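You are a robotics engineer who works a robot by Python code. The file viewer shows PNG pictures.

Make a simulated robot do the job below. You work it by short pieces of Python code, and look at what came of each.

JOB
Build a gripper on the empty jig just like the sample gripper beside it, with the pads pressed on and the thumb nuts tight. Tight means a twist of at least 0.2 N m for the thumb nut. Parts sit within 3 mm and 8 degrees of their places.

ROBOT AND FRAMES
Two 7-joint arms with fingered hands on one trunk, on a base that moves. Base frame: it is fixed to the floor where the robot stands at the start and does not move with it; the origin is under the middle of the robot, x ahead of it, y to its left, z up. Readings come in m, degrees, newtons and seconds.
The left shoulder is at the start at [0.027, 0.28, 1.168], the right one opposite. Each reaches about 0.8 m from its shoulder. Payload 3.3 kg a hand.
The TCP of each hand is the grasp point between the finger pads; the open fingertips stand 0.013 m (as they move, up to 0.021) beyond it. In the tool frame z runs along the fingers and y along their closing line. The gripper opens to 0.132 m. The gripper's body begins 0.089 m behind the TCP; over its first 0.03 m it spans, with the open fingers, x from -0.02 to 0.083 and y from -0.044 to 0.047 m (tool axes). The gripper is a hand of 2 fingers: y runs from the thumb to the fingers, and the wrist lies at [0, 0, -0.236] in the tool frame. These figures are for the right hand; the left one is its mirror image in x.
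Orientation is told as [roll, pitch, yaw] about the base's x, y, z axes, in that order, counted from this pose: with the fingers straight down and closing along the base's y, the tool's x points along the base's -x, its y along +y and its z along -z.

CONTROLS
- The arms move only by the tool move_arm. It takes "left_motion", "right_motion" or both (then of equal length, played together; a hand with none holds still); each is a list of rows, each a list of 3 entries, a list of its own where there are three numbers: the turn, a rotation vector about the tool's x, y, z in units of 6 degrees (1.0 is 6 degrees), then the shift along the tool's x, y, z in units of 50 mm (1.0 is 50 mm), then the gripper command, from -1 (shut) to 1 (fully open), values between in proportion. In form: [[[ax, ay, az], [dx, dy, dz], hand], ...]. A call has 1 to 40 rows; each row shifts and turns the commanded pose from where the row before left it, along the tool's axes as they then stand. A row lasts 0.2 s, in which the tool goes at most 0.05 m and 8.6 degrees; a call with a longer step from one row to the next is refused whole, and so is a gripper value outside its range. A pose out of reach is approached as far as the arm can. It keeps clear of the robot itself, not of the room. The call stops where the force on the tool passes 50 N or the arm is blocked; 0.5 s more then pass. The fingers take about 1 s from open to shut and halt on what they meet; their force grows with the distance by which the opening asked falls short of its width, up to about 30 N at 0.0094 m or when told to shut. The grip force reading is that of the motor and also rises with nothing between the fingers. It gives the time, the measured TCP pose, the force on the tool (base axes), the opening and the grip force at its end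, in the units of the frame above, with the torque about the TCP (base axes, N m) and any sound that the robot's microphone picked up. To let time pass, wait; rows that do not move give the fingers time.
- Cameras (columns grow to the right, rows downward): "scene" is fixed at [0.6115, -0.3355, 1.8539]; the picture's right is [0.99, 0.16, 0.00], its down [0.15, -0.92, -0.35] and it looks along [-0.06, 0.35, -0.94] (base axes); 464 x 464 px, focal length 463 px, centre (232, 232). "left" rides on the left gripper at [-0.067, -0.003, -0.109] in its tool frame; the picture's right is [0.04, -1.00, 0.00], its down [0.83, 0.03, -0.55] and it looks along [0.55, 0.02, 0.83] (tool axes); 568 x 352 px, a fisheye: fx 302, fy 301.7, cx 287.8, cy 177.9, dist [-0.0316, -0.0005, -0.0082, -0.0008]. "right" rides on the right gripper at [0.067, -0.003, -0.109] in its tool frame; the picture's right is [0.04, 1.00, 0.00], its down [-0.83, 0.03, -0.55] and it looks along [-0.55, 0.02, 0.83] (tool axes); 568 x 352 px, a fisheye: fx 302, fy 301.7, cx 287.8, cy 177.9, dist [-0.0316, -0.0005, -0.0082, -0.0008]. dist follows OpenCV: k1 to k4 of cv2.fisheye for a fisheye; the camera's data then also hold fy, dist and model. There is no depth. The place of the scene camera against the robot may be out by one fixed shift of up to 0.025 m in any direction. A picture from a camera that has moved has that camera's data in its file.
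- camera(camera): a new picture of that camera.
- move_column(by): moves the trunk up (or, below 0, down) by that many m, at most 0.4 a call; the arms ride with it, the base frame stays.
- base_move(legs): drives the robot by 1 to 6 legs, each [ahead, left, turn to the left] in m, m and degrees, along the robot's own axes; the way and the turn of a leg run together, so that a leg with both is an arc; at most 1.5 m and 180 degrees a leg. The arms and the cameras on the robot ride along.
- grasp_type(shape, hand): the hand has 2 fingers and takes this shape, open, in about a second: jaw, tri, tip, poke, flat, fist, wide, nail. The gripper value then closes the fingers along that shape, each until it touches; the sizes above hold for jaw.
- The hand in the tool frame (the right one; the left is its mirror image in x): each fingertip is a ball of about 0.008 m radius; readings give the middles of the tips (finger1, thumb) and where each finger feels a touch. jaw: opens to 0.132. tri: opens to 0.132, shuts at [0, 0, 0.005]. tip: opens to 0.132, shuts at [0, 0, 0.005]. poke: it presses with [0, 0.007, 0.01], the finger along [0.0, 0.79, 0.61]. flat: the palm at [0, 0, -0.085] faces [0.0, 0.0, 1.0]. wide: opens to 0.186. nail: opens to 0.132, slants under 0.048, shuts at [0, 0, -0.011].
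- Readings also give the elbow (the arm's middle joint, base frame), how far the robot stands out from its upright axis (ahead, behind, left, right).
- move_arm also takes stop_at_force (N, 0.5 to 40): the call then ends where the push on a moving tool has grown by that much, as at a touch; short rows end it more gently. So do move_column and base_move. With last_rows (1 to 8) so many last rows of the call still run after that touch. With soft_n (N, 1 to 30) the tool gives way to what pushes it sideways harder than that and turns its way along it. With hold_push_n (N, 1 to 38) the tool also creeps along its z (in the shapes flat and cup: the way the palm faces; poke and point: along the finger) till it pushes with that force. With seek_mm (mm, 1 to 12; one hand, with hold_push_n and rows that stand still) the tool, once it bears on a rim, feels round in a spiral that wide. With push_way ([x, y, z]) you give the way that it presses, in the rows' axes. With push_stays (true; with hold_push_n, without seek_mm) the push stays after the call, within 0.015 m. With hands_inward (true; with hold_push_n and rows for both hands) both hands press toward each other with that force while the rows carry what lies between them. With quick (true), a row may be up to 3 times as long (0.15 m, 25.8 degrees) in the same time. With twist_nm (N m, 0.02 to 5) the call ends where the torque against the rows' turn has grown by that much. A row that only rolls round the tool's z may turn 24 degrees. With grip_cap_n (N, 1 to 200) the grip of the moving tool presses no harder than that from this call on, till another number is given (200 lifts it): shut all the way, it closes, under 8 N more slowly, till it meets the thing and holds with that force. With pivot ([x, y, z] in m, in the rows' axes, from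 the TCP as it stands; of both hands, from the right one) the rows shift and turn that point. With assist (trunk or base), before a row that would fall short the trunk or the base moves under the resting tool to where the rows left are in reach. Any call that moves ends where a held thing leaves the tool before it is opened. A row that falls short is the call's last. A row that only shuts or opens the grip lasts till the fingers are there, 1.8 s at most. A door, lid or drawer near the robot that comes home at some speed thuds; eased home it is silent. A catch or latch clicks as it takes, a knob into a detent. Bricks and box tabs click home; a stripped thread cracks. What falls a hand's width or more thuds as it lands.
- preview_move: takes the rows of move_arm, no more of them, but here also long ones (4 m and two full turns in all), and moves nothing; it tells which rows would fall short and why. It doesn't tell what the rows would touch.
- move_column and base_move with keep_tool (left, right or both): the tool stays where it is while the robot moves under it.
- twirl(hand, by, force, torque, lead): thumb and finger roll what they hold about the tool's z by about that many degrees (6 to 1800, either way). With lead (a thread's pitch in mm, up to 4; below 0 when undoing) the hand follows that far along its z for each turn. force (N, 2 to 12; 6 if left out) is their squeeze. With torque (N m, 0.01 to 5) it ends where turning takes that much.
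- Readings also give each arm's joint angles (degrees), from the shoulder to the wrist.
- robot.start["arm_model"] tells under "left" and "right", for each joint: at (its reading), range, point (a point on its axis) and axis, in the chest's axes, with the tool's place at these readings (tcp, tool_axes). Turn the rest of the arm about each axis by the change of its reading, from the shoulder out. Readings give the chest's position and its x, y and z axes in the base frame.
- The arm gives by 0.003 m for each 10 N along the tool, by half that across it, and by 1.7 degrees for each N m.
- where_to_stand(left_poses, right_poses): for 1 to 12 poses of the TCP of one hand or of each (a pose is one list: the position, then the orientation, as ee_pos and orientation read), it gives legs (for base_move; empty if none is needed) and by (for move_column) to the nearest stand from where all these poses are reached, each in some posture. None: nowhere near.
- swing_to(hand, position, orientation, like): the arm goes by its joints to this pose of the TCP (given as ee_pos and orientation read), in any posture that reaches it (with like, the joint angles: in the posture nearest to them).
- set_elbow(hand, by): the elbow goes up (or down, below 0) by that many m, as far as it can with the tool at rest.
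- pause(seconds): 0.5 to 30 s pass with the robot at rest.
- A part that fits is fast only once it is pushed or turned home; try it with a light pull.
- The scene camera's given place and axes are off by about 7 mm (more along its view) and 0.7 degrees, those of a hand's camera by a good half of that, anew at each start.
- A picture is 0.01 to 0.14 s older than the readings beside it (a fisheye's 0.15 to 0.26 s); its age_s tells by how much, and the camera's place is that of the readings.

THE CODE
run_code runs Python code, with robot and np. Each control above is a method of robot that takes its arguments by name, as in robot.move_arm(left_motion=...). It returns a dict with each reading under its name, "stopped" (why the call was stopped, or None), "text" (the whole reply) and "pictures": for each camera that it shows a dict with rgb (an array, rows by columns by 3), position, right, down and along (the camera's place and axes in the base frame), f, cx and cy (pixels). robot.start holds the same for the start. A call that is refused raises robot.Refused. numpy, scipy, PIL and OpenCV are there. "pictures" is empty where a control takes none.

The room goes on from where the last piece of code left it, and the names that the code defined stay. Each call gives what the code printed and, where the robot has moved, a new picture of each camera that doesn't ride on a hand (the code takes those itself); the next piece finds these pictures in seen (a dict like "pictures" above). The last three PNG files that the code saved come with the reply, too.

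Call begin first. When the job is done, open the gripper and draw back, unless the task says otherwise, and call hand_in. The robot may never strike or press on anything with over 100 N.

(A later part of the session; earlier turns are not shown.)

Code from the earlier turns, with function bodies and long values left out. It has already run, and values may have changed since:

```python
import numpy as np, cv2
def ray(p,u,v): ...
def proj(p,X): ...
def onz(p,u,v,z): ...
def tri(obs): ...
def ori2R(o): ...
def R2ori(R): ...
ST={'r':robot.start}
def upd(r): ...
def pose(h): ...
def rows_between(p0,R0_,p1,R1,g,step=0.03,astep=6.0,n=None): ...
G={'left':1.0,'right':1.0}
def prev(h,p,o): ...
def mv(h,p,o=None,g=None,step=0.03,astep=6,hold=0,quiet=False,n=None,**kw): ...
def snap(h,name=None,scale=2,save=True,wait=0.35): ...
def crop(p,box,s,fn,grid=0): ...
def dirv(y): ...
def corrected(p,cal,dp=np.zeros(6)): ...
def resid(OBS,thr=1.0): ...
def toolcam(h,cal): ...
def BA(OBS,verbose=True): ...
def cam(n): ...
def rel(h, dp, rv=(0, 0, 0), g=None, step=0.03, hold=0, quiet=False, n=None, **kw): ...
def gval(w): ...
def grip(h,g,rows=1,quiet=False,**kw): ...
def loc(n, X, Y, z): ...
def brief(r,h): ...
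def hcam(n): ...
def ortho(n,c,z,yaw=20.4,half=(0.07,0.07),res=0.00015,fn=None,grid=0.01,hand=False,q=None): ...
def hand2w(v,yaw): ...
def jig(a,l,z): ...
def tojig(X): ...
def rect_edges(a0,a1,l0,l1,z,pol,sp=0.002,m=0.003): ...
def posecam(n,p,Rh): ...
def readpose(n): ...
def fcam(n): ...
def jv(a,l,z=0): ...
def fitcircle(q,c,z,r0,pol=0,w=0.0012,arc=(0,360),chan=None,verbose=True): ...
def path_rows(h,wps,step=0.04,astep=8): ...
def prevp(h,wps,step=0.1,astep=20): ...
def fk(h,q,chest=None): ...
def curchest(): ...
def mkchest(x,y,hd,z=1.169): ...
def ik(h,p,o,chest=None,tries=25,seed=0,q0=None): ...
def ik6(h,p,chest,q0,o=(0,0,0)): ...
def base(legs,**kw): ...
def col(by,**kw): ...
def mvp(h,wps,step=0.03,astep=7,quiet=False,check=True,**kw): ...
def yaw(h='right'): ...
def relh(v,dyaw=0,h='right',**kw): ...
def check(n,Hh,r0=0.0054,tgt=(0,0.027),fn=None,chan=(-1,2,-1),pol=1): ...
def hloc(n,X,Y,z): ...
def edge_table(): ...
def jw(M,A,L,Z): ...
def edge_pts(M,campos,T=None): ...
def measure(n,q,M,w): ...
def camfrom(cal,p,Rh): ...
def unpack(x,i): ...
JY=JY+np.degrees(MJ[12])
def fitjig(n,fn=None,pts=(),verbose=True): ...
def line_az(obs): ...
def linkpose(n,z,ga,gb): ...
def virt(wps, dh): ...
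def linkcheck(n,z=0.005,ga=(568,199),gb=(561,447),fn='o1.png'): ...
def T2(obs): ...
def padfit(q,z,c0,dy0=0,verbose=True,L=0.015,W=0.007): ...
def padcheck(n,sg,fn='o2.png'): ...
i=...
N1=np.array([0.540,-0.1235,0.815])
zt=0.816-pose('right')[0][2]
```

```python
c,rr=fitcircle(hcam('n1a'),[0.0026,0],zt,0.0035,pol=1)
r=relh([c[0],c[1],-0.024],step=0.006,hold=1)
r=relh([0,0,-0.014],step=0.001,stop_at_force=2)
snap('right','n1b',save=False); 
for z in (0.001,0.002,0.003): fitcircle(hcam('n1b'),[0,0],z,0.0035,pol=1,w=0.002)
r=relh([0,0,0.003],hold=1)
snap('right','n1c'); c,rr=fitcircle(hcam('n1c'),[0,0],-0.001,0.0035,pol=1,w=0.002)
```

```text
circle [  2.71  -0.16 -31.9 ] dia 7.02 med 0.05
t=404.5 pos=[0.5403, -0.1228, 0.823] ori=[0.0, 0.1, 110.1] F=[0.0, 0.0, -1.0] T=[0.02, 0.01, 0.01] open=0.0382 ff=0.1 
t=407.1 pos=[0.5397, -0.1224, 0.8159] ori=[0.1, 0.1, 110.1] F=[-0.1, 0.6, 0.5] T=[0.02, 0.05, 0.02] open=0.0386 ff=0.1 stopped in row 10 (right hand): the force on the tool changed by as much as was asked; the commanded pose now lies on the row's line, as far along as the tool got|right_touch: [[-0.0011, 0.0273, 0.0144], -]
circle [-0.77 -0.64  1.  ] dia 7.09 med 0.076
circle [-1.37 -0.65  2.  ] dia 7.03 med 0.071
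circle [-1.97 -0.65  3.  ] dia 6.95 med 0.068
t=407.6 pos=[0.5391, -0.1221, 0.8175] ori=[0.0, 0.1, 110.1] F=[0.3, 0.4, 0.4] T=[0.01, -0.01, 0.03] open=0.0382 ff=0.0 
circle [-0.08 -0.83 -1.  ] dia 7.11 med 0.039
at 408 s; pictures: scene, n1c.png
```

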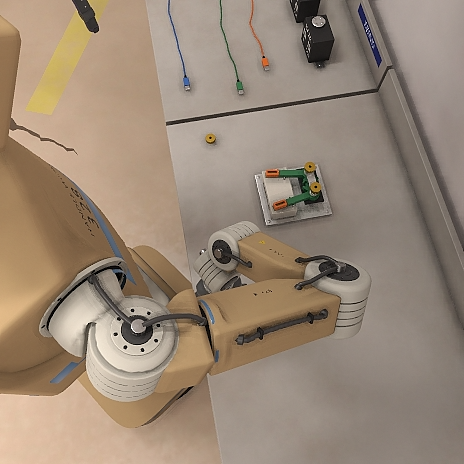

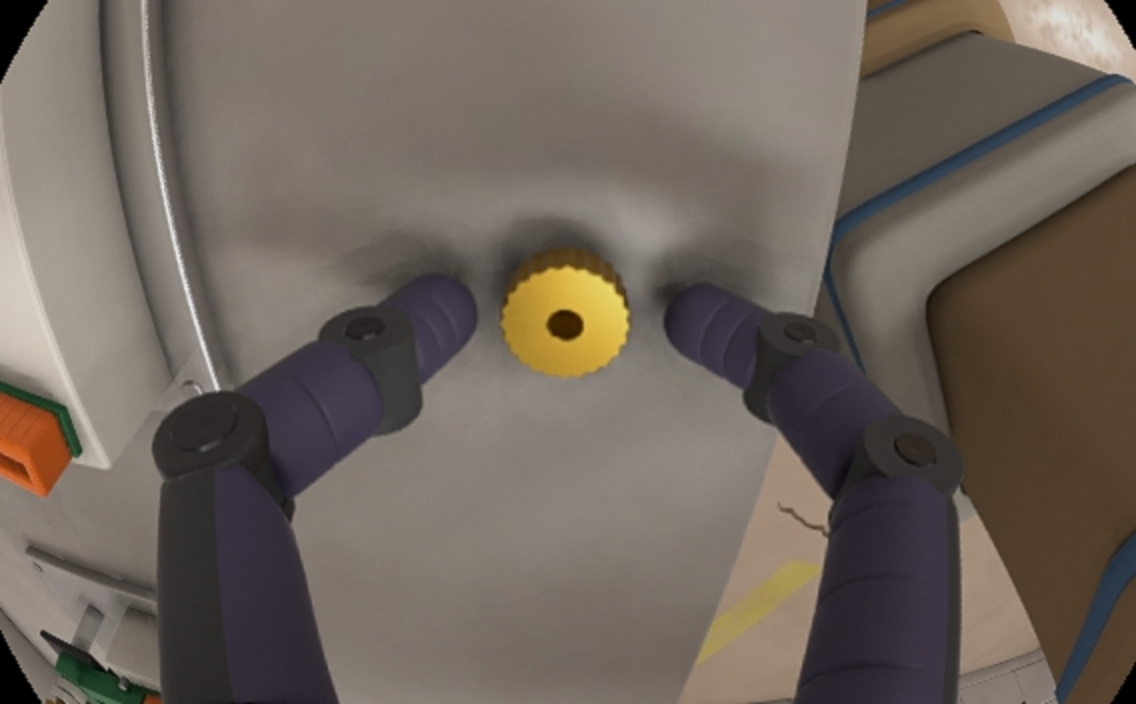

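```python
r=grip('right',gval(0.030),rows=3)
r=grip('right',-1,rows=2,grip_cap_n=6)
r=grip('right',-1,rows=3,grip_cap_n=14)
snap('right','n1d',save=False); fitcircle(hcam('n1d'),[0,0],0.0,0.0035,pol=1,w=0.002)
r=rel('right',[0,0,0.03],step=0.008,hold=3)
snap('right','n1e'); Hn,rr=fitcircle(hcam('n1e'),[0,0],0.0,0.0035,pol=1,w=0.002)
ortho('n1e',[0,0],0,yaw=0,hand=True,half=(0.025,0.03),res=0.00007,grid=0.005,fn='o2.png');
```

```text
t=408.9 pos=[0.539, -0.122, 0.8175] ori=[0.0, 0.1, 110.1] F=[-0.2, 0.2, -0.3] T=[-0.02, 0.03, 0.03] open=0.031 ff=0.1 right_mean force: [-0.11, 0.15, 0.06]
[[0.0004, 0.0235, 0.0051], [-0.0001, -0.0235, 0.0055]]
t=409.9 pos=[0.5391, -0.122, 0.8174] ori=[0.0, 0.1, 110.1] F=[-0.1, -0.1, -0.7] T=[0.0, -0.01, -0.03] open=0.022 ff=6.1 right_mean force: [0.0, 0.1, 0.14]|right_touch: [[-0.0001, 0.0113, 0.0055], [0.0004, -0.013, 0.0038]]
[[0.0002, 0.0172, 0.0052], [0.0002, -0.0189, 0.0042]]
t=410.6 pos=[0.539, -0.122, 0.8174] ori=[0.0, 0.1, 110.1] F=[0.6, 0.4, 0.2] T=[-0.04, -0.03, 0.0] open=0.0206 ff=14.0 right_mean force: [-0.07, -0.29, 0.2]|right_touch: [[0.0004, 0.0114, 0.0051], [0.0002, -0.0133, 0.004]]
[[0.0002, 0.0172, 0.0052], [0.0005, -0.0184, 0.0043]]
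circle [-1.72 -0.13  0.  ] dia 7.06 med 0.036
t=412.1 pos=[0.5405, -0.1218, 0.8478] ori=[0.0, 0.1, 110.1] F=[-0.2, 0.7, -0.4] T=[-0.02, 0.0, 0.01] open=0.0206 ff=13.4 right_mean force: [0.18, 0.11, -0.51]|right_touch: [[0.0002, 0.0118, 0.0046], [-0.0004, -0.0127, 0.0035]]
circle [-1.72 -0.16  0.  ] dia 7.03 med 0.061
at 412 s; pictures: scene, n1e.png, o2.png
```

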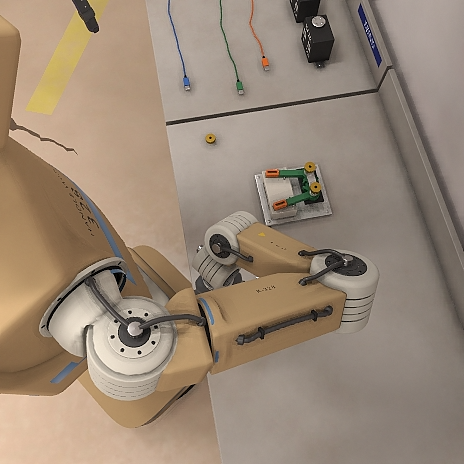

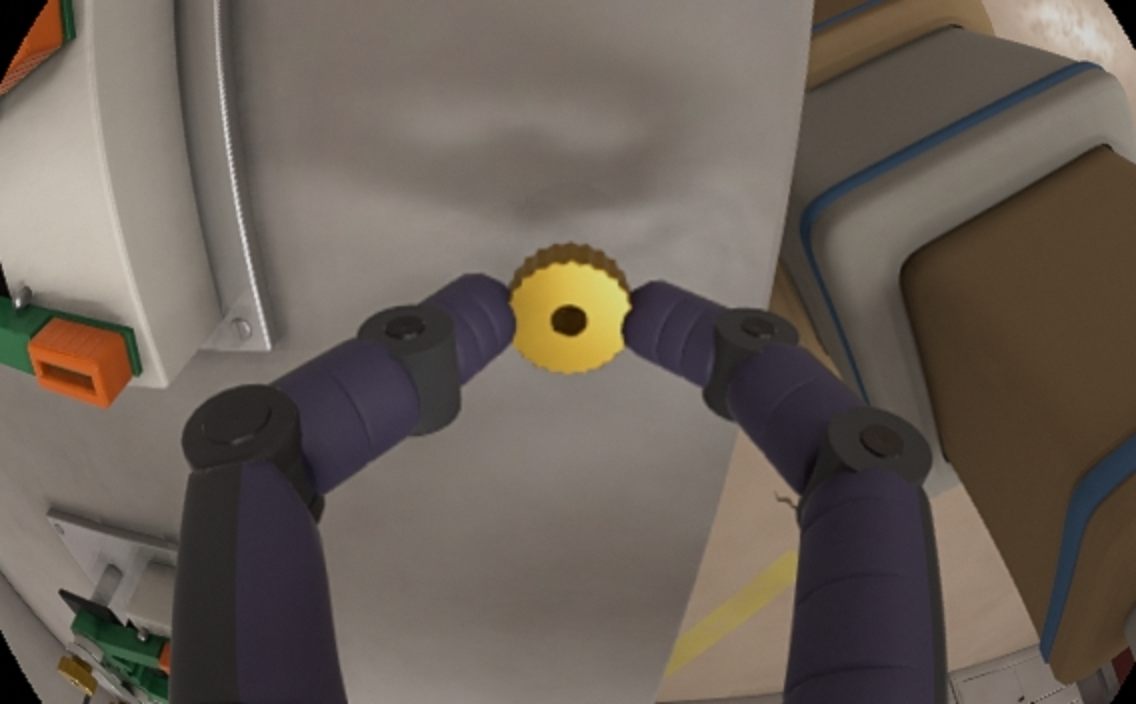

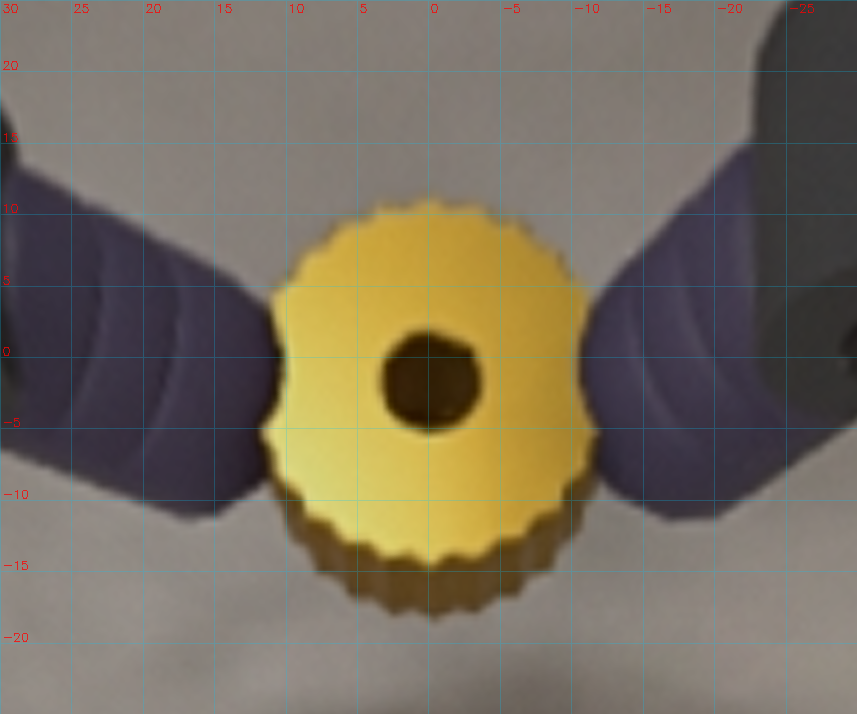

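```python
Hn=np.array([-0.0014,-0.0002,-0.0005]); yN=JY+205
t=jig(0,-0.027,0)-hand2w([Hn[0],Hn[1],0],yN)
r=mvp('right',[([0.54,-0.122,0.915],[0,0,110]),([0.66,-0.115,0.92],[0,0,165]),([t[0],t[1],0.92],[0,0,yN]),([t[0],t[1],0.904],[0,0,yN])],step=0.02)
print([l for l in r['text'].split('\n') if 'allow' in l])
def nutcheck(n,sg,fn='o2.png',pts=()):
    snap('right',n); p,Rh=fitjig(n,'o1.png',pts); c,_=fitcircle(hcam(n),Hn,Hn[2],0.0035,pol=1,w=0.0015)
    X=tojig(p+Rh@c); e=np.array([0,sg*0.027])-X[:2]
    print('nut top in jig',(X*1e3).round(2),'need',(e*1e3).round(2)); return e
e=nutcheck('n1f',-1)
```

```text
t=417.1 pos=[0.7595, -0.1088, 0.9025] ori=[0.4, 0.0, -134.7] F=[0.5, 0.2, 0.2] T=[0.02, 0.0, 0.01] open=0.0206 ff=14.0 right_touch: [[-0.0003, 0.0123, 0.005], [-0.0002, -0.0128, 0.0037]]
[93.3, 54.4, -125.1, 101.7, -57.8, -4.8, -125.0]
["right joints allow a turn about the tool's z of: [300.0, -50.0]"]
n1f n 147 med px 0.15 corr mm [ 0.45  0.31 -0.18] | TCP in jig [ -1.21 -28.98 902.06] ori [   0.34   -0.02 -134.71]
circle [-1.37 -0.21 -0.5 ] dia 7.07 med 0.037
nut top in jig [ -0.06 -28.22 901.56] need [0.06 1.22]
at 417 s; pictures: scene, n1f.png, o1.png
```

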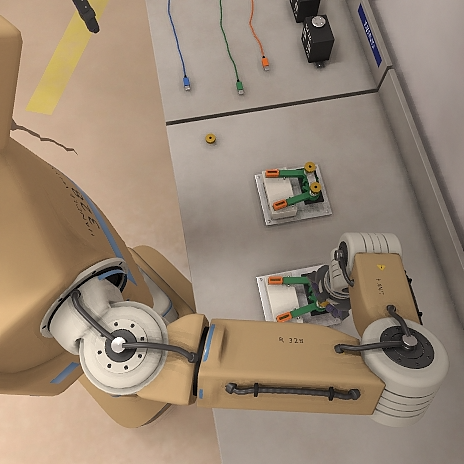

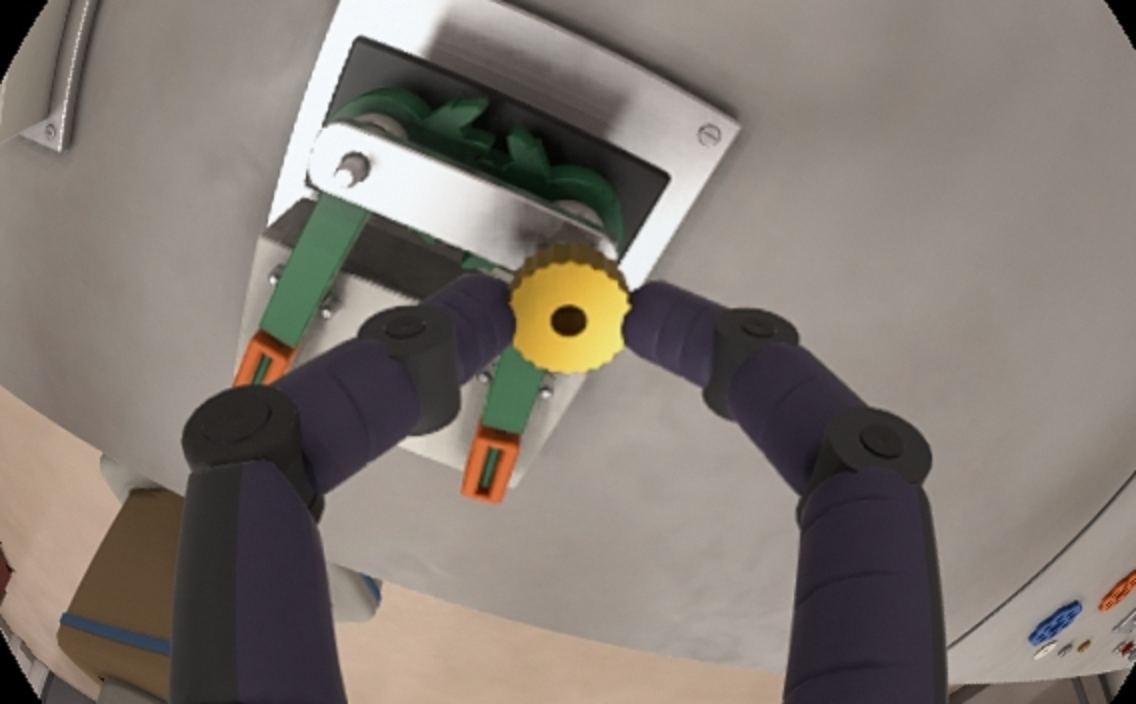

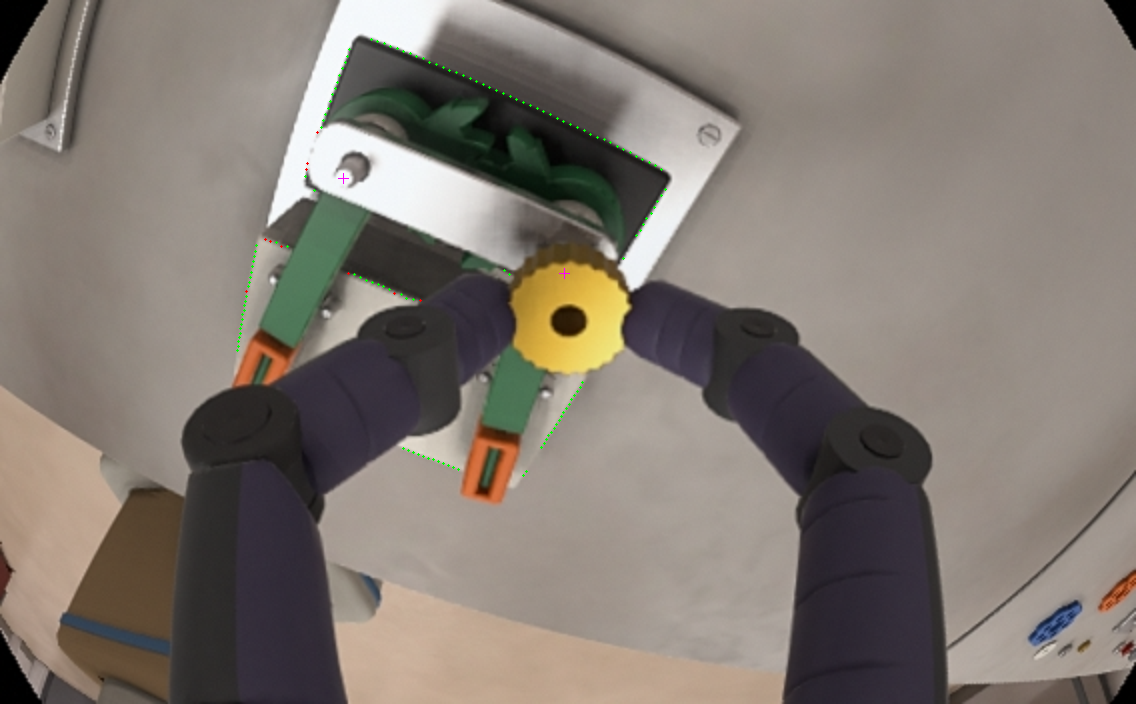

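```python
r=rel('right',jv(e[0],e[1],-0.001),hold=1)
e=nutcheck('n1g',-1)
r=rel('right',jv(0,0,-0.012),step=0.0006,stop_at_force=3)
e=nutcheck('n1h',-1)
```

```text
t=417.6 pos=[0.7586, -0.1079, 0.9024] ori=[0.4, 0.0, -134.7] F=[0.6, 0.7, -0.4] T=[-0.01, 0.0, 0.01] open=0.0206 ff=13.7 right_touch: [[-0.0005, 0.0127, 0.0045], [-0.0003, -0.013, 0.0036]]
n1g n 150 med px 0.19 corr mm [ 0.9  -0.02  0.83] | TCP in jig [ -1.02 -28.71 902.2 ] ori [   0.31   -0.01 -134.76]
circle [-1.36 -0.2  -0.5 ] dia 7.08 med 0.035
nut top in jig [  0.13 -27.96 901.7 ] need [-0.13  0.96]
t=421.1 pos=[0.7601, -0.1063, 0.8951] ori=[0.4, 0.1, -134.7] F=[0.7, -0.6, -0.7] T=[-0.03, -0.01, 0.03] open=0.0205 ff=13.9 stopped in row 15 (right hand): the force on the tool changed by as much as was asked; the commanded pose now lies on the row's line, as far along as the tool got|right_touch: [[-0.0001, 0.0124, 0.0056], [-0.0003, -0.0116, 0.0039]]
n1h n 141 med px 0.18 corr mm [ 0.19  0.1  -0.77] | TCP in jig [ -0.64 -27.11 894.02] ori [   0.39    0.04 -134.76]
circle [-1.37  0.19 -0.5 ] dia 7.06 med 0.061
nut top in jig [  0.68 -26.71 893.52] need [-0.68 -0.29]
at 421 s; pictures: scene, n1g.png, n1h.png, o1.png
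```

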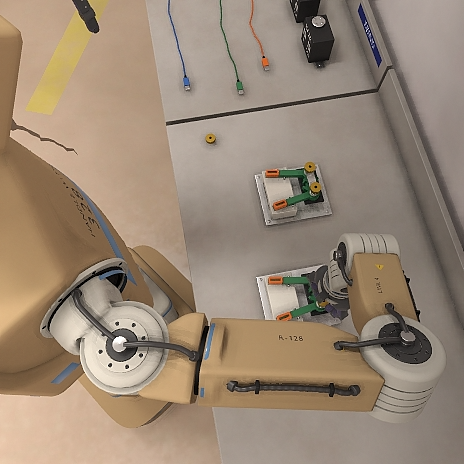

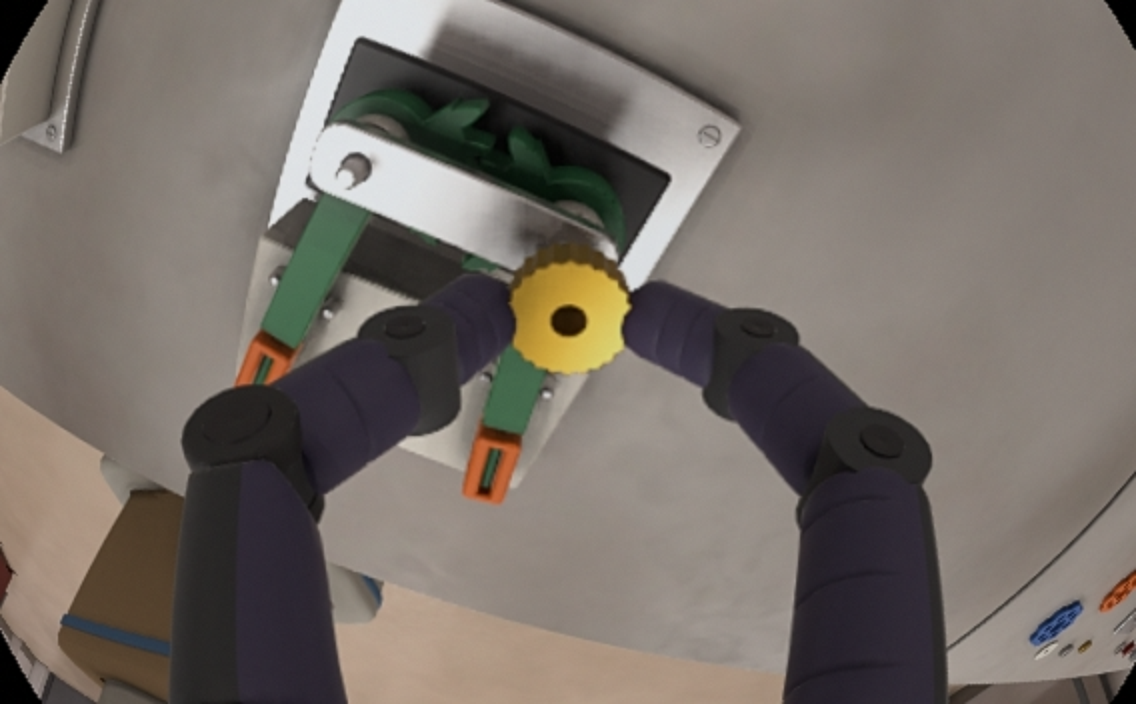

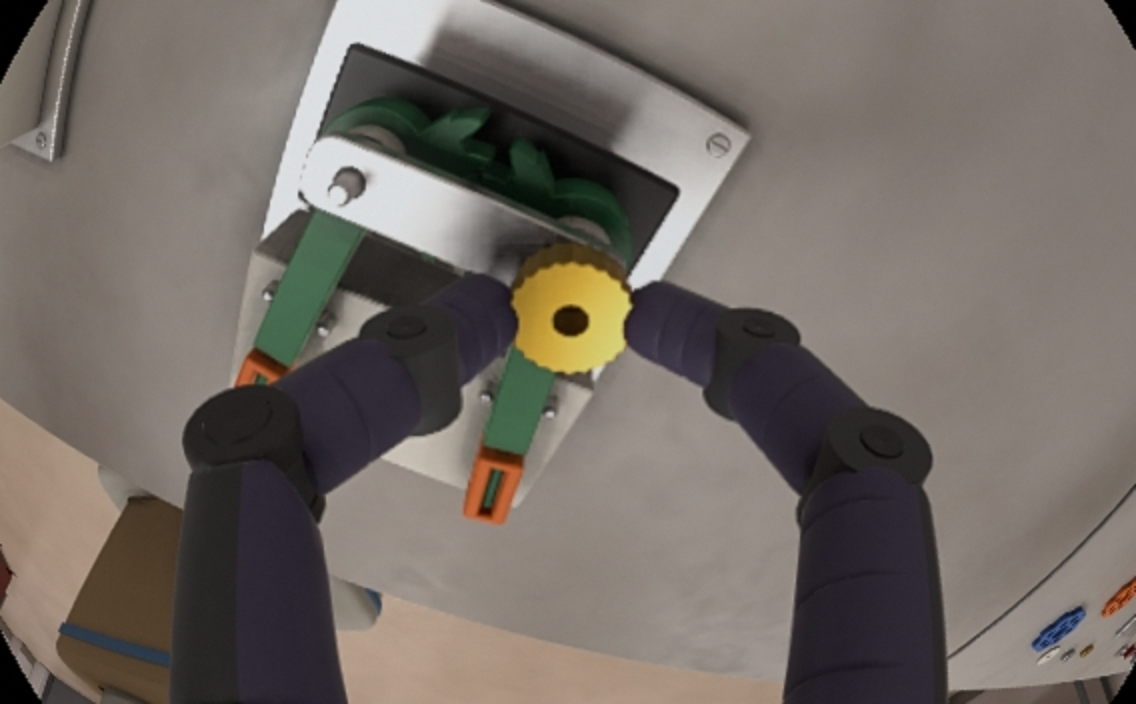

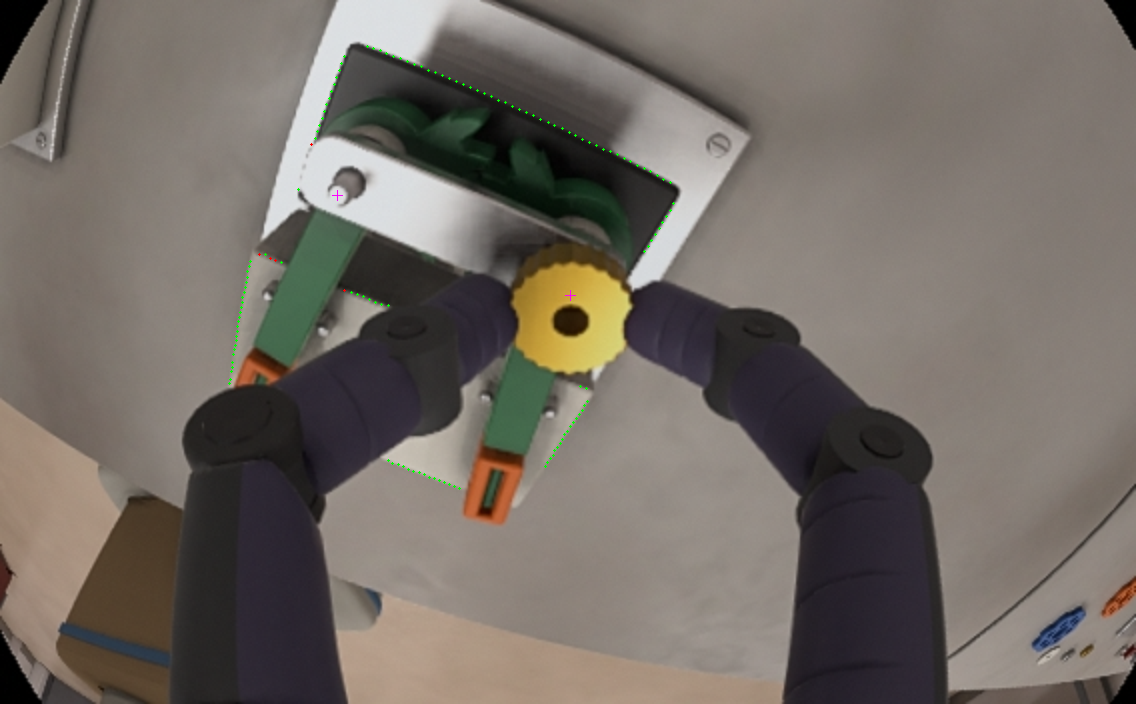

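```python
def turn(deg,per=12,pv=None,**kw):
    n=int(np.ceil(abs(deg)/per)); rows=[[[0,0,deg/n/6],[0,0,kw.get('dz',0)/n/0.05],float(G['right'])]]*n
    kw.pop('dz',None)
    if pv is not None: kw['pivot']=[float(-pv[0]),float(pv[1]),0.005]
    r=upd(robot.move_arm(right_motion=rows,**kw)); brief(r,'right'); return r
r=grip('right',-1,rows=4,hold_push_n=3)
for i in range(3):
    r=turn(90,per=9,pv=[-0.0008,0.0001],hold_push_n=3,twist_nm=0.15)
    if r['stopped']: break
snap('right','n1i')
```

```text
t=422.1 pos=[0.7589, -0.1077, 0.8932] ori=[0.4, 0.1, -134.7] F=[1.8, -1.0, 2.1] T=[-0.04, -0.03, -0.03] open=0.0208 ff=13.8 right_mean force: [1.71, -0.81, 1.9]|right_touch: [[0.0001, 0.0128, 0.0049], [-0.0002, -0.0122, 0.0039]]
[[0.0002, 0.0172, 0.0052], [0.0005, -0.0184, 0.0043]]
t=424.5 pos=[0.7584, -0.1067, 0.894] ori=[-0.3, 0.1, 135.5] F=[3.2, 0.5, 1.9] T=[0.01, 0.0, 0.05] open=0.0208 ff=14.0 right_touch: [[0.0005, 0.0117, 0.0058], [0.0, -0.0132, 0.0042]]
t=427.0 pos=[0.7606, -0.1057, 0.8922] ori=[0.0, 0.1, 45.3] F=[1.3, 1.4, 3.1] T=[0.01, 0.0, 0.03] open=0.0213 ff=13.8 right_touch: [[-0.0002, 0.012, 0.0048], [0.0002, -0.013, 0.004]]
t=429.5 pos=[0.7602, -0.108, 0.8928] ori=[0.1, -0.1, -44.8] F=[1.8, 0.9, 1.8] T=[-0.01, 0.0, 0.03] open=0.0213 ff=14.0 right_touch: [[0.0004, 0.0121, 0.0049], [0.0003, -0.0128, 0.0035]]
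at 429 s; pictures: scene, n1i.png
```

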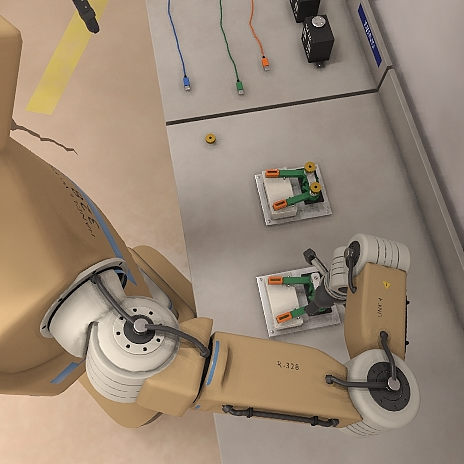

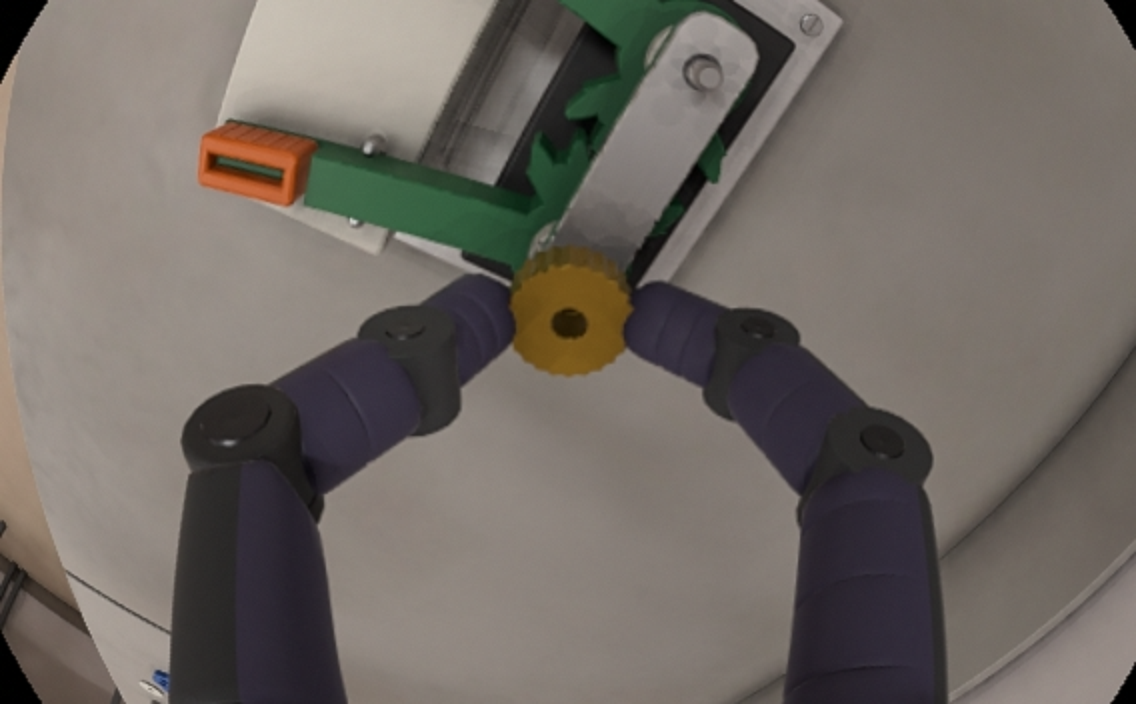

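```python
for i in range(3):
    r=rel('right',[0,0,0.001],hold=3,quiet=True); print(r['right_ee_pos'],r['right_mean force'])
    if r['right_mean force'][2]<-2.5: break
r=rel('right',[0,0,-0.001*i],hold=3)
```

```text
[0.7601, -0.1079, 0.8931] [2.24, 0.49, 0.33]
[0.76, -0.1082, 0.8932] [3.22, 1.76, -0.02]
[0.7604, -0.1068, 0.8939] [2.06, 1.16, -2.35]
t=433.0 pos=[0.7614, -0.1069, 0.8932] ori=[0.1, 0.1, -44.5] F=[1.6, 1.0, 0.8] T=[-0.01, -0.02, 0.02] open=0.0207 ff=14.2 right_mean force: [1.64, 0.74, 0.29]|right_touch: [[0.0, 0.0133, 0.005], [-0.0003, -0.0122, 0.004]]
at 433 s; pictures: scene
```

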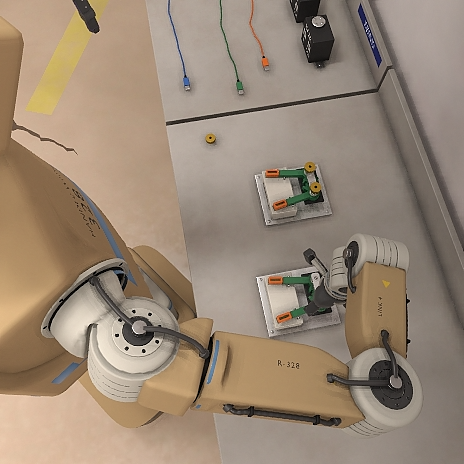

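```python
def nutstate(n,sg,fn=None,save=False):
    snap('right',n,save=save); p,Rh=fitjig(n,fn,verbose=False)
    s=Rh.T@(jig(0,sg*0.027,p[2]-0.001)-p)
    c,rr=fitcircle(hcam(n),[s[0],s[1]],-0.001,0.0035,pol=1,w=0.0022,verbose=False)
    o=hcam(n)['position']; d=c-o; tt=((s[:2]-o[:2])@d[:2])/(d[:2]@d[:2]); zt=(o+tt*d)[2]
    print(n,'stud in hand',(s[:2]*1e3).round(2),'hole app',(c[:2]*1e3).round(2),'dia',round(rr*2e3,2),'TCP z',round(p[2]*1e3,1),'nut top z',round((p[2]+zt)*1e3,1),'yaw',round(yaw()%360,1))
    return s,p[2]+zt,p[2]
def rewind(sg,to=JY+225,name='nr'):
    r=grip('right',gval(0.034),rows=3,quiet=True)
    d=(to-yaw())%360
    if d>340: d-=360
    r=turn(-d,per=18)
    p0,_=pose('right'); r=mv('right',p0,[0,0,yaw()],hold=1,quiet=True) if max(abs(np.array(ST['r']['right_orientation'][:2])))>0.6 else r
    s,zn,zp=nutstate(name,sg,save=True)
    return s,zn,zp
s,zn,zp=rewind(-1)
```

```text
t=438.4 pos=[0.7589, -0.1069, 0.8915] ori=[-0.1, -0.2, -114.6] F=[0.6, 0.2, 0.1] T=[0.02, 0.0, -0.01] open=0.0343 ff=0.1 
nr stud in hand [-1.34 -0.22] hole app [-0.87 -0.22] dia 7.09 TCP z 891.6 nut top z 891.4 yaw 245.4
at 438 s; pictures: scene, nr.png
```

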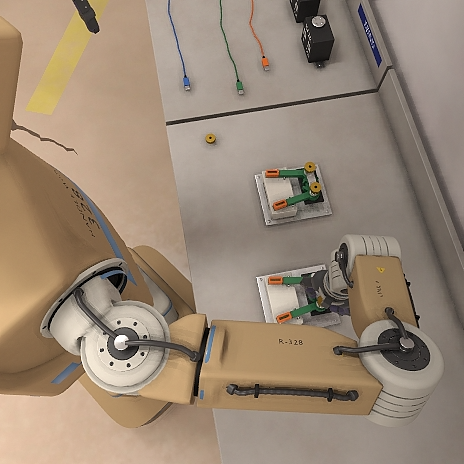

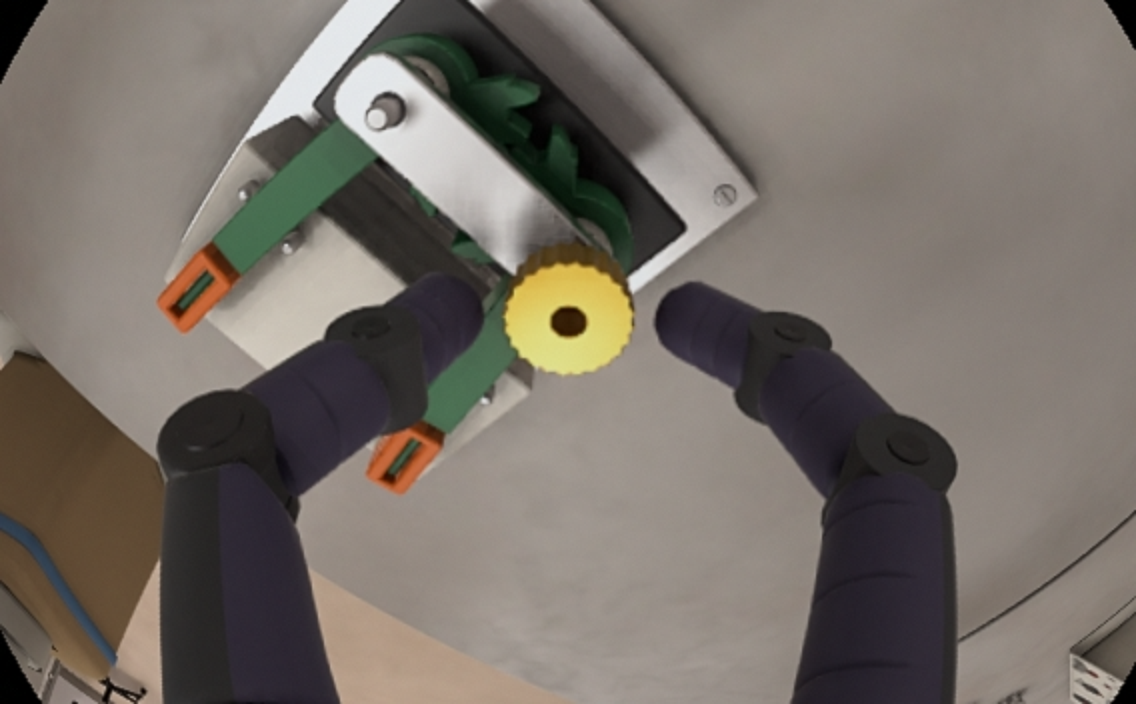

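```python
def stroke(s,deg=280,cap=11,tw=0.12):
    r=grip('right',-1,rows=2,grip_cap_n=6,quiet=True)
    r=grip('right',-1,rows=2,grip_cap_n=cap,quiet=True)
    for k in range(2):
        r=turn(deg/2,per=8,pv=s,hold_push_n=2,twist_nm=tw)
        if r['stopped']: break
    return r
for k in range(4):
    r=stroke(s)
    if r['stopped']: break
    s,zn,zp=rewind(-1)
snap('right','n1j')
```

```text
t=444.4 pos=[0.7598, -0.1044, 0.8919] ori=[-0.3, 0.2, 105.6] F=[0.8, 1.7, 2.2] T=[-0.02, -0.03, 0.03] open=0.0204 ff=10.8 right_touch: [[0.0018, 0.0126, 0.0048], [0.0013, -0.013, 0.0041]]
t=448.5 pos=[0.7607, -0.1075, 0.8903] ori=[-0.3, 0.0, -34.8] F=[2.6, -1.1, 1.8] T=[0.0, -0.01, 0.05] open=0.021 ff=11.0 right_touch: [[0.0012, 0.013, 0.0053], [0.0008, -0.0132, 0.0047]]
t=453.6 pos=[0.7615, -0.1052, 0.8905] ori=[0.1, -0.1, -114.5] F=[-1.2, 0.4, -0.2] T=[0.03, 0.03, 0.02] open=0.0348 ff=0.1 
nr stud in hand [ 1.54 -0.88] hole app [ 2.82 -0.69] dia 7.18 TCP z 889.6 nut top z 890.6 yaw 245.5
t=459.7 pos=[0.76, -0.1079, 0.8898] ori=[-0.1, 0.0, 105.0] F=[0.3, 2.9, 1.4] T=[0.04, -0.03, 0.02] open=0.0207 ff=11.2 right_touch: [[-0.0002, 0.0123, 0.0045], [-0.0001, -0.0132, 0.0051]]
t=463.8 pos=[0.7601, -0.1063, 0.8892] ori=[-0.1, -0.3, -34.6] F=[0.0, 0.4, 0.9] T=[0.02, -0.05, 0.02] open=0.0205 ff=11.6 right_touch: [[0.0002, 0.0136, 0.005], [0.0002, -0.0131, 0.0035]]
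t=469.1 pos=[0.7582, -0.1065, 0.888] ori=[0.0, 0.1, -114.5] F=[0.4, 0.0, -0.4] T=[0.02, 0.02, -0.01] open=0.0338 ff=0.1 
nr stud in hand [-0.05  1.51] hole app [1.78 1.79] dia 7.35 TCP z 887.7 nut top z 889.7 yaw 245.5
t=474.8 pos=[0.7618, -0.1062, 0.8872] ori=[-0.1, 0.1, 105.2] F=[-3.0, -0.4, 1.8] T=[-0.04, 0.07, 0.05] open=0.0201 ff=11.3 right_touch: [[-0.0005, 0.0139, 0.0054], [0.0002, -0.0108, 0.0036]]
t=476.9 pos=[0.7584, -0.1099, 0.8851] ori=[0.1, 0.4, 55.9] F=[-4.0, -3.1, 0.8] T=[0.0, 0.02, 0.05] open=0.0196 ff=10.4 stopped in row 8 (right hand): the torque grew by the amount asked; the commanded pose is now the measured one|right_touch: [[-0.002, 0.0142, 0.0063], [-0.0004, -0.0109, 0.0035]]
at 477 s; pictures: scene, nr.png, n1j.png
```

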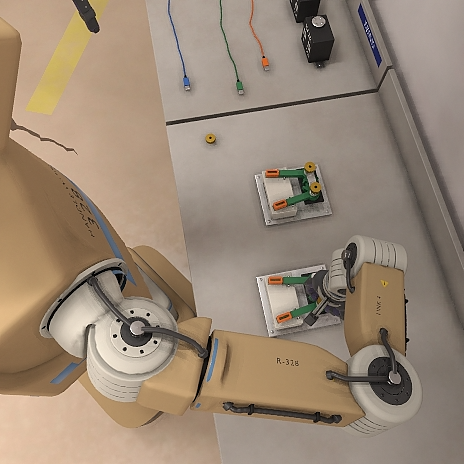

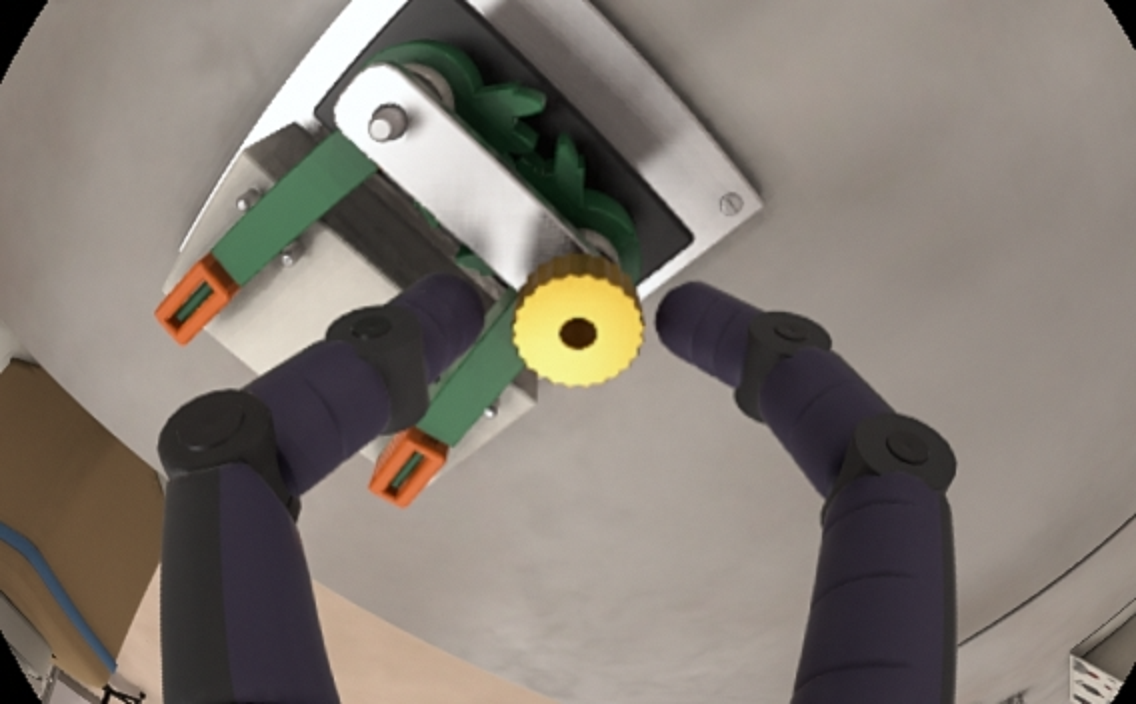

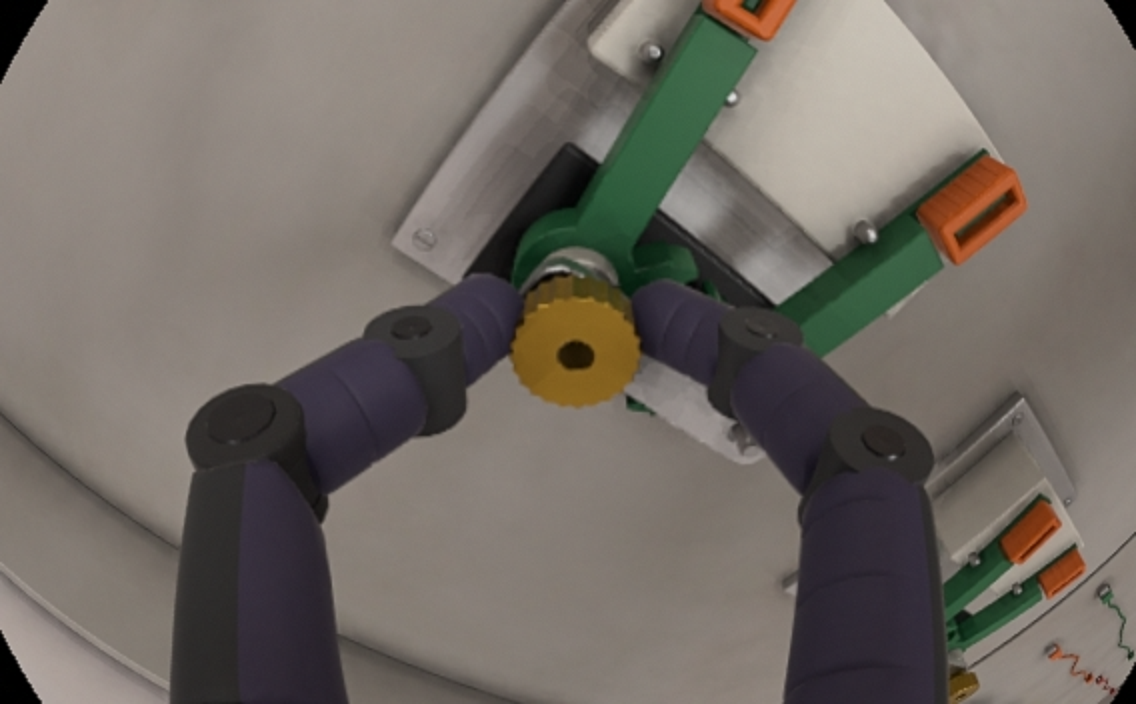

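```python
def centre(sg,zoff=0.0,tol=0.0007,name='nc',ztop=None):
    for it in range(4):
        s,zn,zp=nutstate(name,sg,save=True)
        dz=(zn if ztop is None else ztop)+zoff-zp
        if np.hypot(s[0],s[1]+0.0002)<tol and abs(dz)<0.001: break
        k=1.0 if it==0 else 0.7
        relh([k*s[0],k*(s[1]+0.0002),k*dz],hold=1,quiet=True)
    return s,zn,zp
r=grip('right',gval(0.036),rows=3)
s,zn,zp=centre(-1)
r=turn(-145,per=18)
s,zn,zp=centre(-1)
```

```text
t=479.1 pos=[0.7586, -0.11, 0.8854] ori=[0.0, 0.7, 55.6] F=[-0.5, 0.6, 0.9] T=[0.01, -0.01, 0.03] open=0.0367 ff=0.1 right_mean force: [-0.96, -0.16, 0.11]
[[0.0005, 0.0273, 0.005], [0.0008, -0.0258, 0.004]]
nc stud in hand [3.6  1.54] hole app [6.79 1.69] dia 7.25 TCP z 885.5 nut top z 889.3 yaw 55.6
nc stud in hand [-0.57 -0.44] hole app [-0.04 -0.41] dia 7.06 TCP z 889.3 nut top z 889.2 yaw 56.1
t=482.0 pos=[0.7606, -0.1053, 0.8891] ori=[0.3, -0.2, -158.7] F=[-0.5, -0.6, 1.0] T=[-0.03, -0.01, 0.0] open=0.0367 ff=0.2 
nc stud in hand [2.4  0.38] hole app [1.92 0.6 ] dia 7.17 TCP z 888.9 nut top z 887.1 yaw 201.3
nc stud in hand [-0.08  0.52] hole app [0.89 0.58] dia 7.22 TCP z 888.5 nut top z 889.1 yaw 201.0
nc stud in hand [-1.2   0.54] hole app [0.38 0.64] dia 7.31 TCP z 887.3 nut top z 889.0 yaw 201.0
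nc stud in hand [-0.51 -1.33] hole app [ 0.64 -1.38] dia 7.24 TCP z 888.2 nut top z 889.1 yaw 201.0
at 485 s; pictures: scene, nc.png
```

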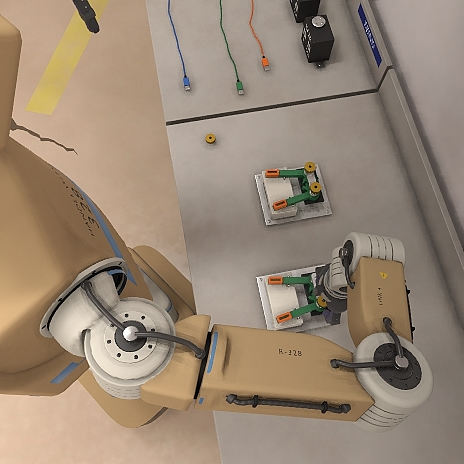

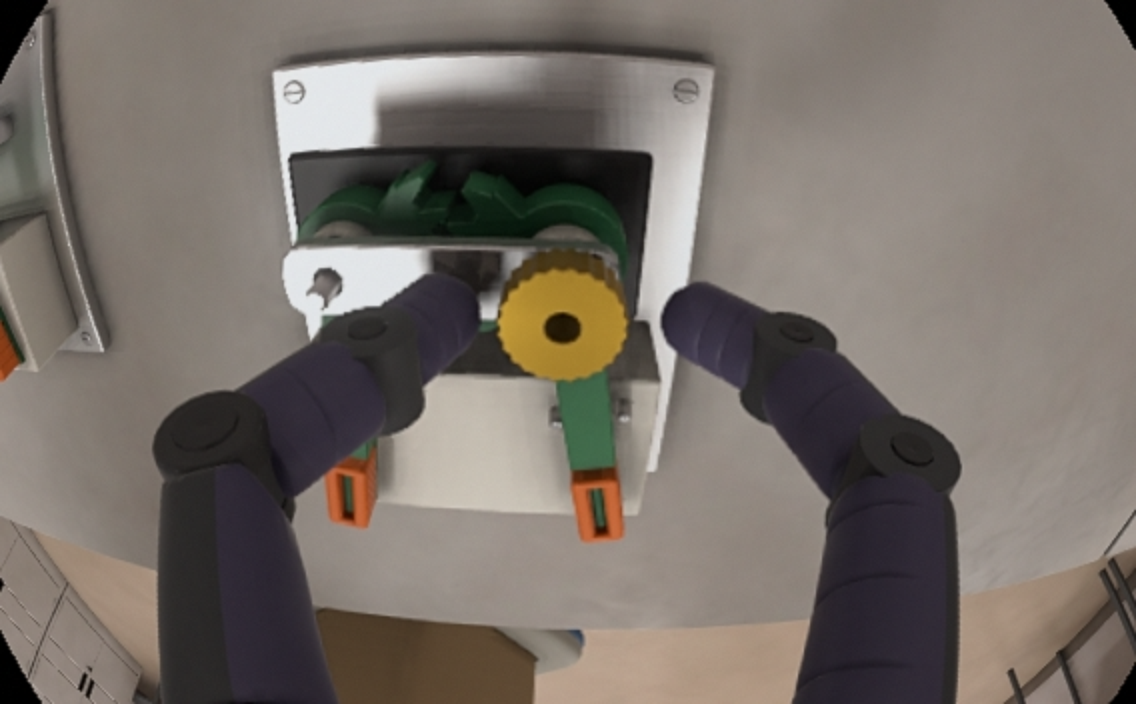

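```python
def meanT(n=5):
    T=[];F=[]
    for i in range(n):
        r=upd(robot.move_arm(right_motion=[[[0,0,0],[0,0,0],float(G['right'])]])); T.append(r['right_wrist_torque']);F.append(r['right_ft_force'])
    return np.mean(T,0),np.mean(F,0)
print('open',meanT(8))
r=grip('right',-1,rows=2,grip_cap_n=6,quiet=True)
r=grip('right',-1,rows=3,grip_cap_n=26)
print('gripped',meanT())
for i in range(8):
    r=turn(5,per=1.7,pv=s,twist_nm=0.2)
    T,F=meanT(4); print('   T',T.round(3),'F',F.round(1))
    if T[2]>0.27 or r['stopped']: break
snap('right','n1k')
```

```text
open (array([ 0.0037, -0.0037,  0.0025]), array([-0.0375,  0.05  , -0.1625]))
t=489.9 pos=[0.7598, -0.1063, 0.8901] ori=[0.3, -0.2, -159.1] F=[1.3, 1.1, -0.4] T=[0.01, 0.0, -0.02] open=0.0188 ff=26.4 right_mean force: [1.1, 0.3, 0.06]|right_touch: [[-0.0004, 0.013, 0.0054], [-0.0004, -0.0126, 0.0041]]
[[0.0005, 0.0177, 0.0052], [0.0002, -0.0171, 0.0038]]
gripped (array([ 0.004, -0.008, -0.03 ]), array([0.64, 0.24, 0.  ]))
t=492.3 pos=[0.7596, -0.1063, 0.8903] ori=[0.4, -0.4, -163.5] F=[2.6, 1.0, -0.9] T=[-0.04, -0.02, 0.0] open=0.0188 ff=25.7 right_touch: [[-0.0001, 0.0126, 0.0052], [0.0005, -0.0127, 0.0041]]
   T [-0.025 -0.015  0.042] F [ 2.2 -0.  -0.9]
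t=494.3 pos=[0.7599, -0.1058, 0.8892] ori=[0.2, -0.2, -168.7] F=[2.3, 0.0, -3.4] T=[-0.05, -0.01, 0.05] open=0.0189 ff=26.3 right_touch: [[0.0, 0.0127, 0.0052], [-0.0001, -0.0124, 0.0044]]
   T [-0.017 -0.018  0.015] F [ 2.2  0.1 -3.5]
t=496.3 pos=[0.7601, -0.1057, 0.8888] ori=[0.2, -0.1, -173.8] F=[1.0, -0.3, -0.5] T=[-0.01, 0.01, 0.01] open=0.0189 ff=26.7 right_touch: [[-0.0002, 0.0131, 0.0046], [-0.0001, -0.0116, 0.0036]]
   T [-0.022 -0.015  0.025] F [ 2.2 -0.2 -1.2]
t=498.3 pos=[0.7597, -0.1056, 0.8888] ori=[0.4, -0.3, -178.8] F=[3.8, 0.4, -0.4] T=[-0.04, -0.04, 0.03] open=0.0189 ff=26.1 right_touch: [[0.0003, 0.0124, 0.0049], [-0.0005, -0.0115, 0.0037]]
   T [-0.002 -0.018  0.042] F [ 4.2  0.2 -0.7]
t=500.3 pos=[0.76, -0.1056, 0.8889] ori=[0.4, 0.0, 176.2] F=[2.4, -0.6, -1.2] T=[-0.02, 0.0, 0.03] open=0.0189 ff=25.7 right_touch: [[0.0009, 0.0137, 0.0047], [0.0001, -0.0123, 0.0037]]
   T [-0.022 -0.008  0.028] F [ 2.3 -0.5 -1. ]
t=502.3 pos=[0.76, -0.1055, 0.8888] ori=[0.6, -0.2, 171.2] F=[2.9, -0.2, -0.9] T=[0.01, 0.0, 0.03] open=0.0189 ff=26.2 right_touch: [[0.0002, 0.0122, 0.0054], [0.0004, -0.0117, 0.004]]
   T [-0.012 -0.012  0.04 ] F [ 2.8  0.3 -1. ]
t=504.3 pos=[0.76, -0.1056, 0.8888] ori=[0.2, -0.1, 166.2] F=[3.4, 0.3, -0.4] T=[0.0, 0.0, 0.02] open=0.0189 ff=26.4 right_touch: [[0.0003, 0.0129, 0.0043], [-0.0001, -0.0122, 0.0043]]
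   T [-0.02  -0.002  0.028] F [3.2 0.2 0.1]
t=506.4 pos=[0.76, -0.1055, 0.8889] ori=[0.4, -0.4, 161.2] F=[2.6, 0.5, -0.7] T=[-0.01, -0.02, 0.02] open=0.0189 ff=26.1 right_touch: [[-0.0004, 0.0134, 0.0053], [-0.0005, -0.0113, 0.0039]]
   T [-0.005 -0.012  0.025] F [ 3.1  0.1 -0.3]
at 508 s; pictures: scene, n1k.png
```

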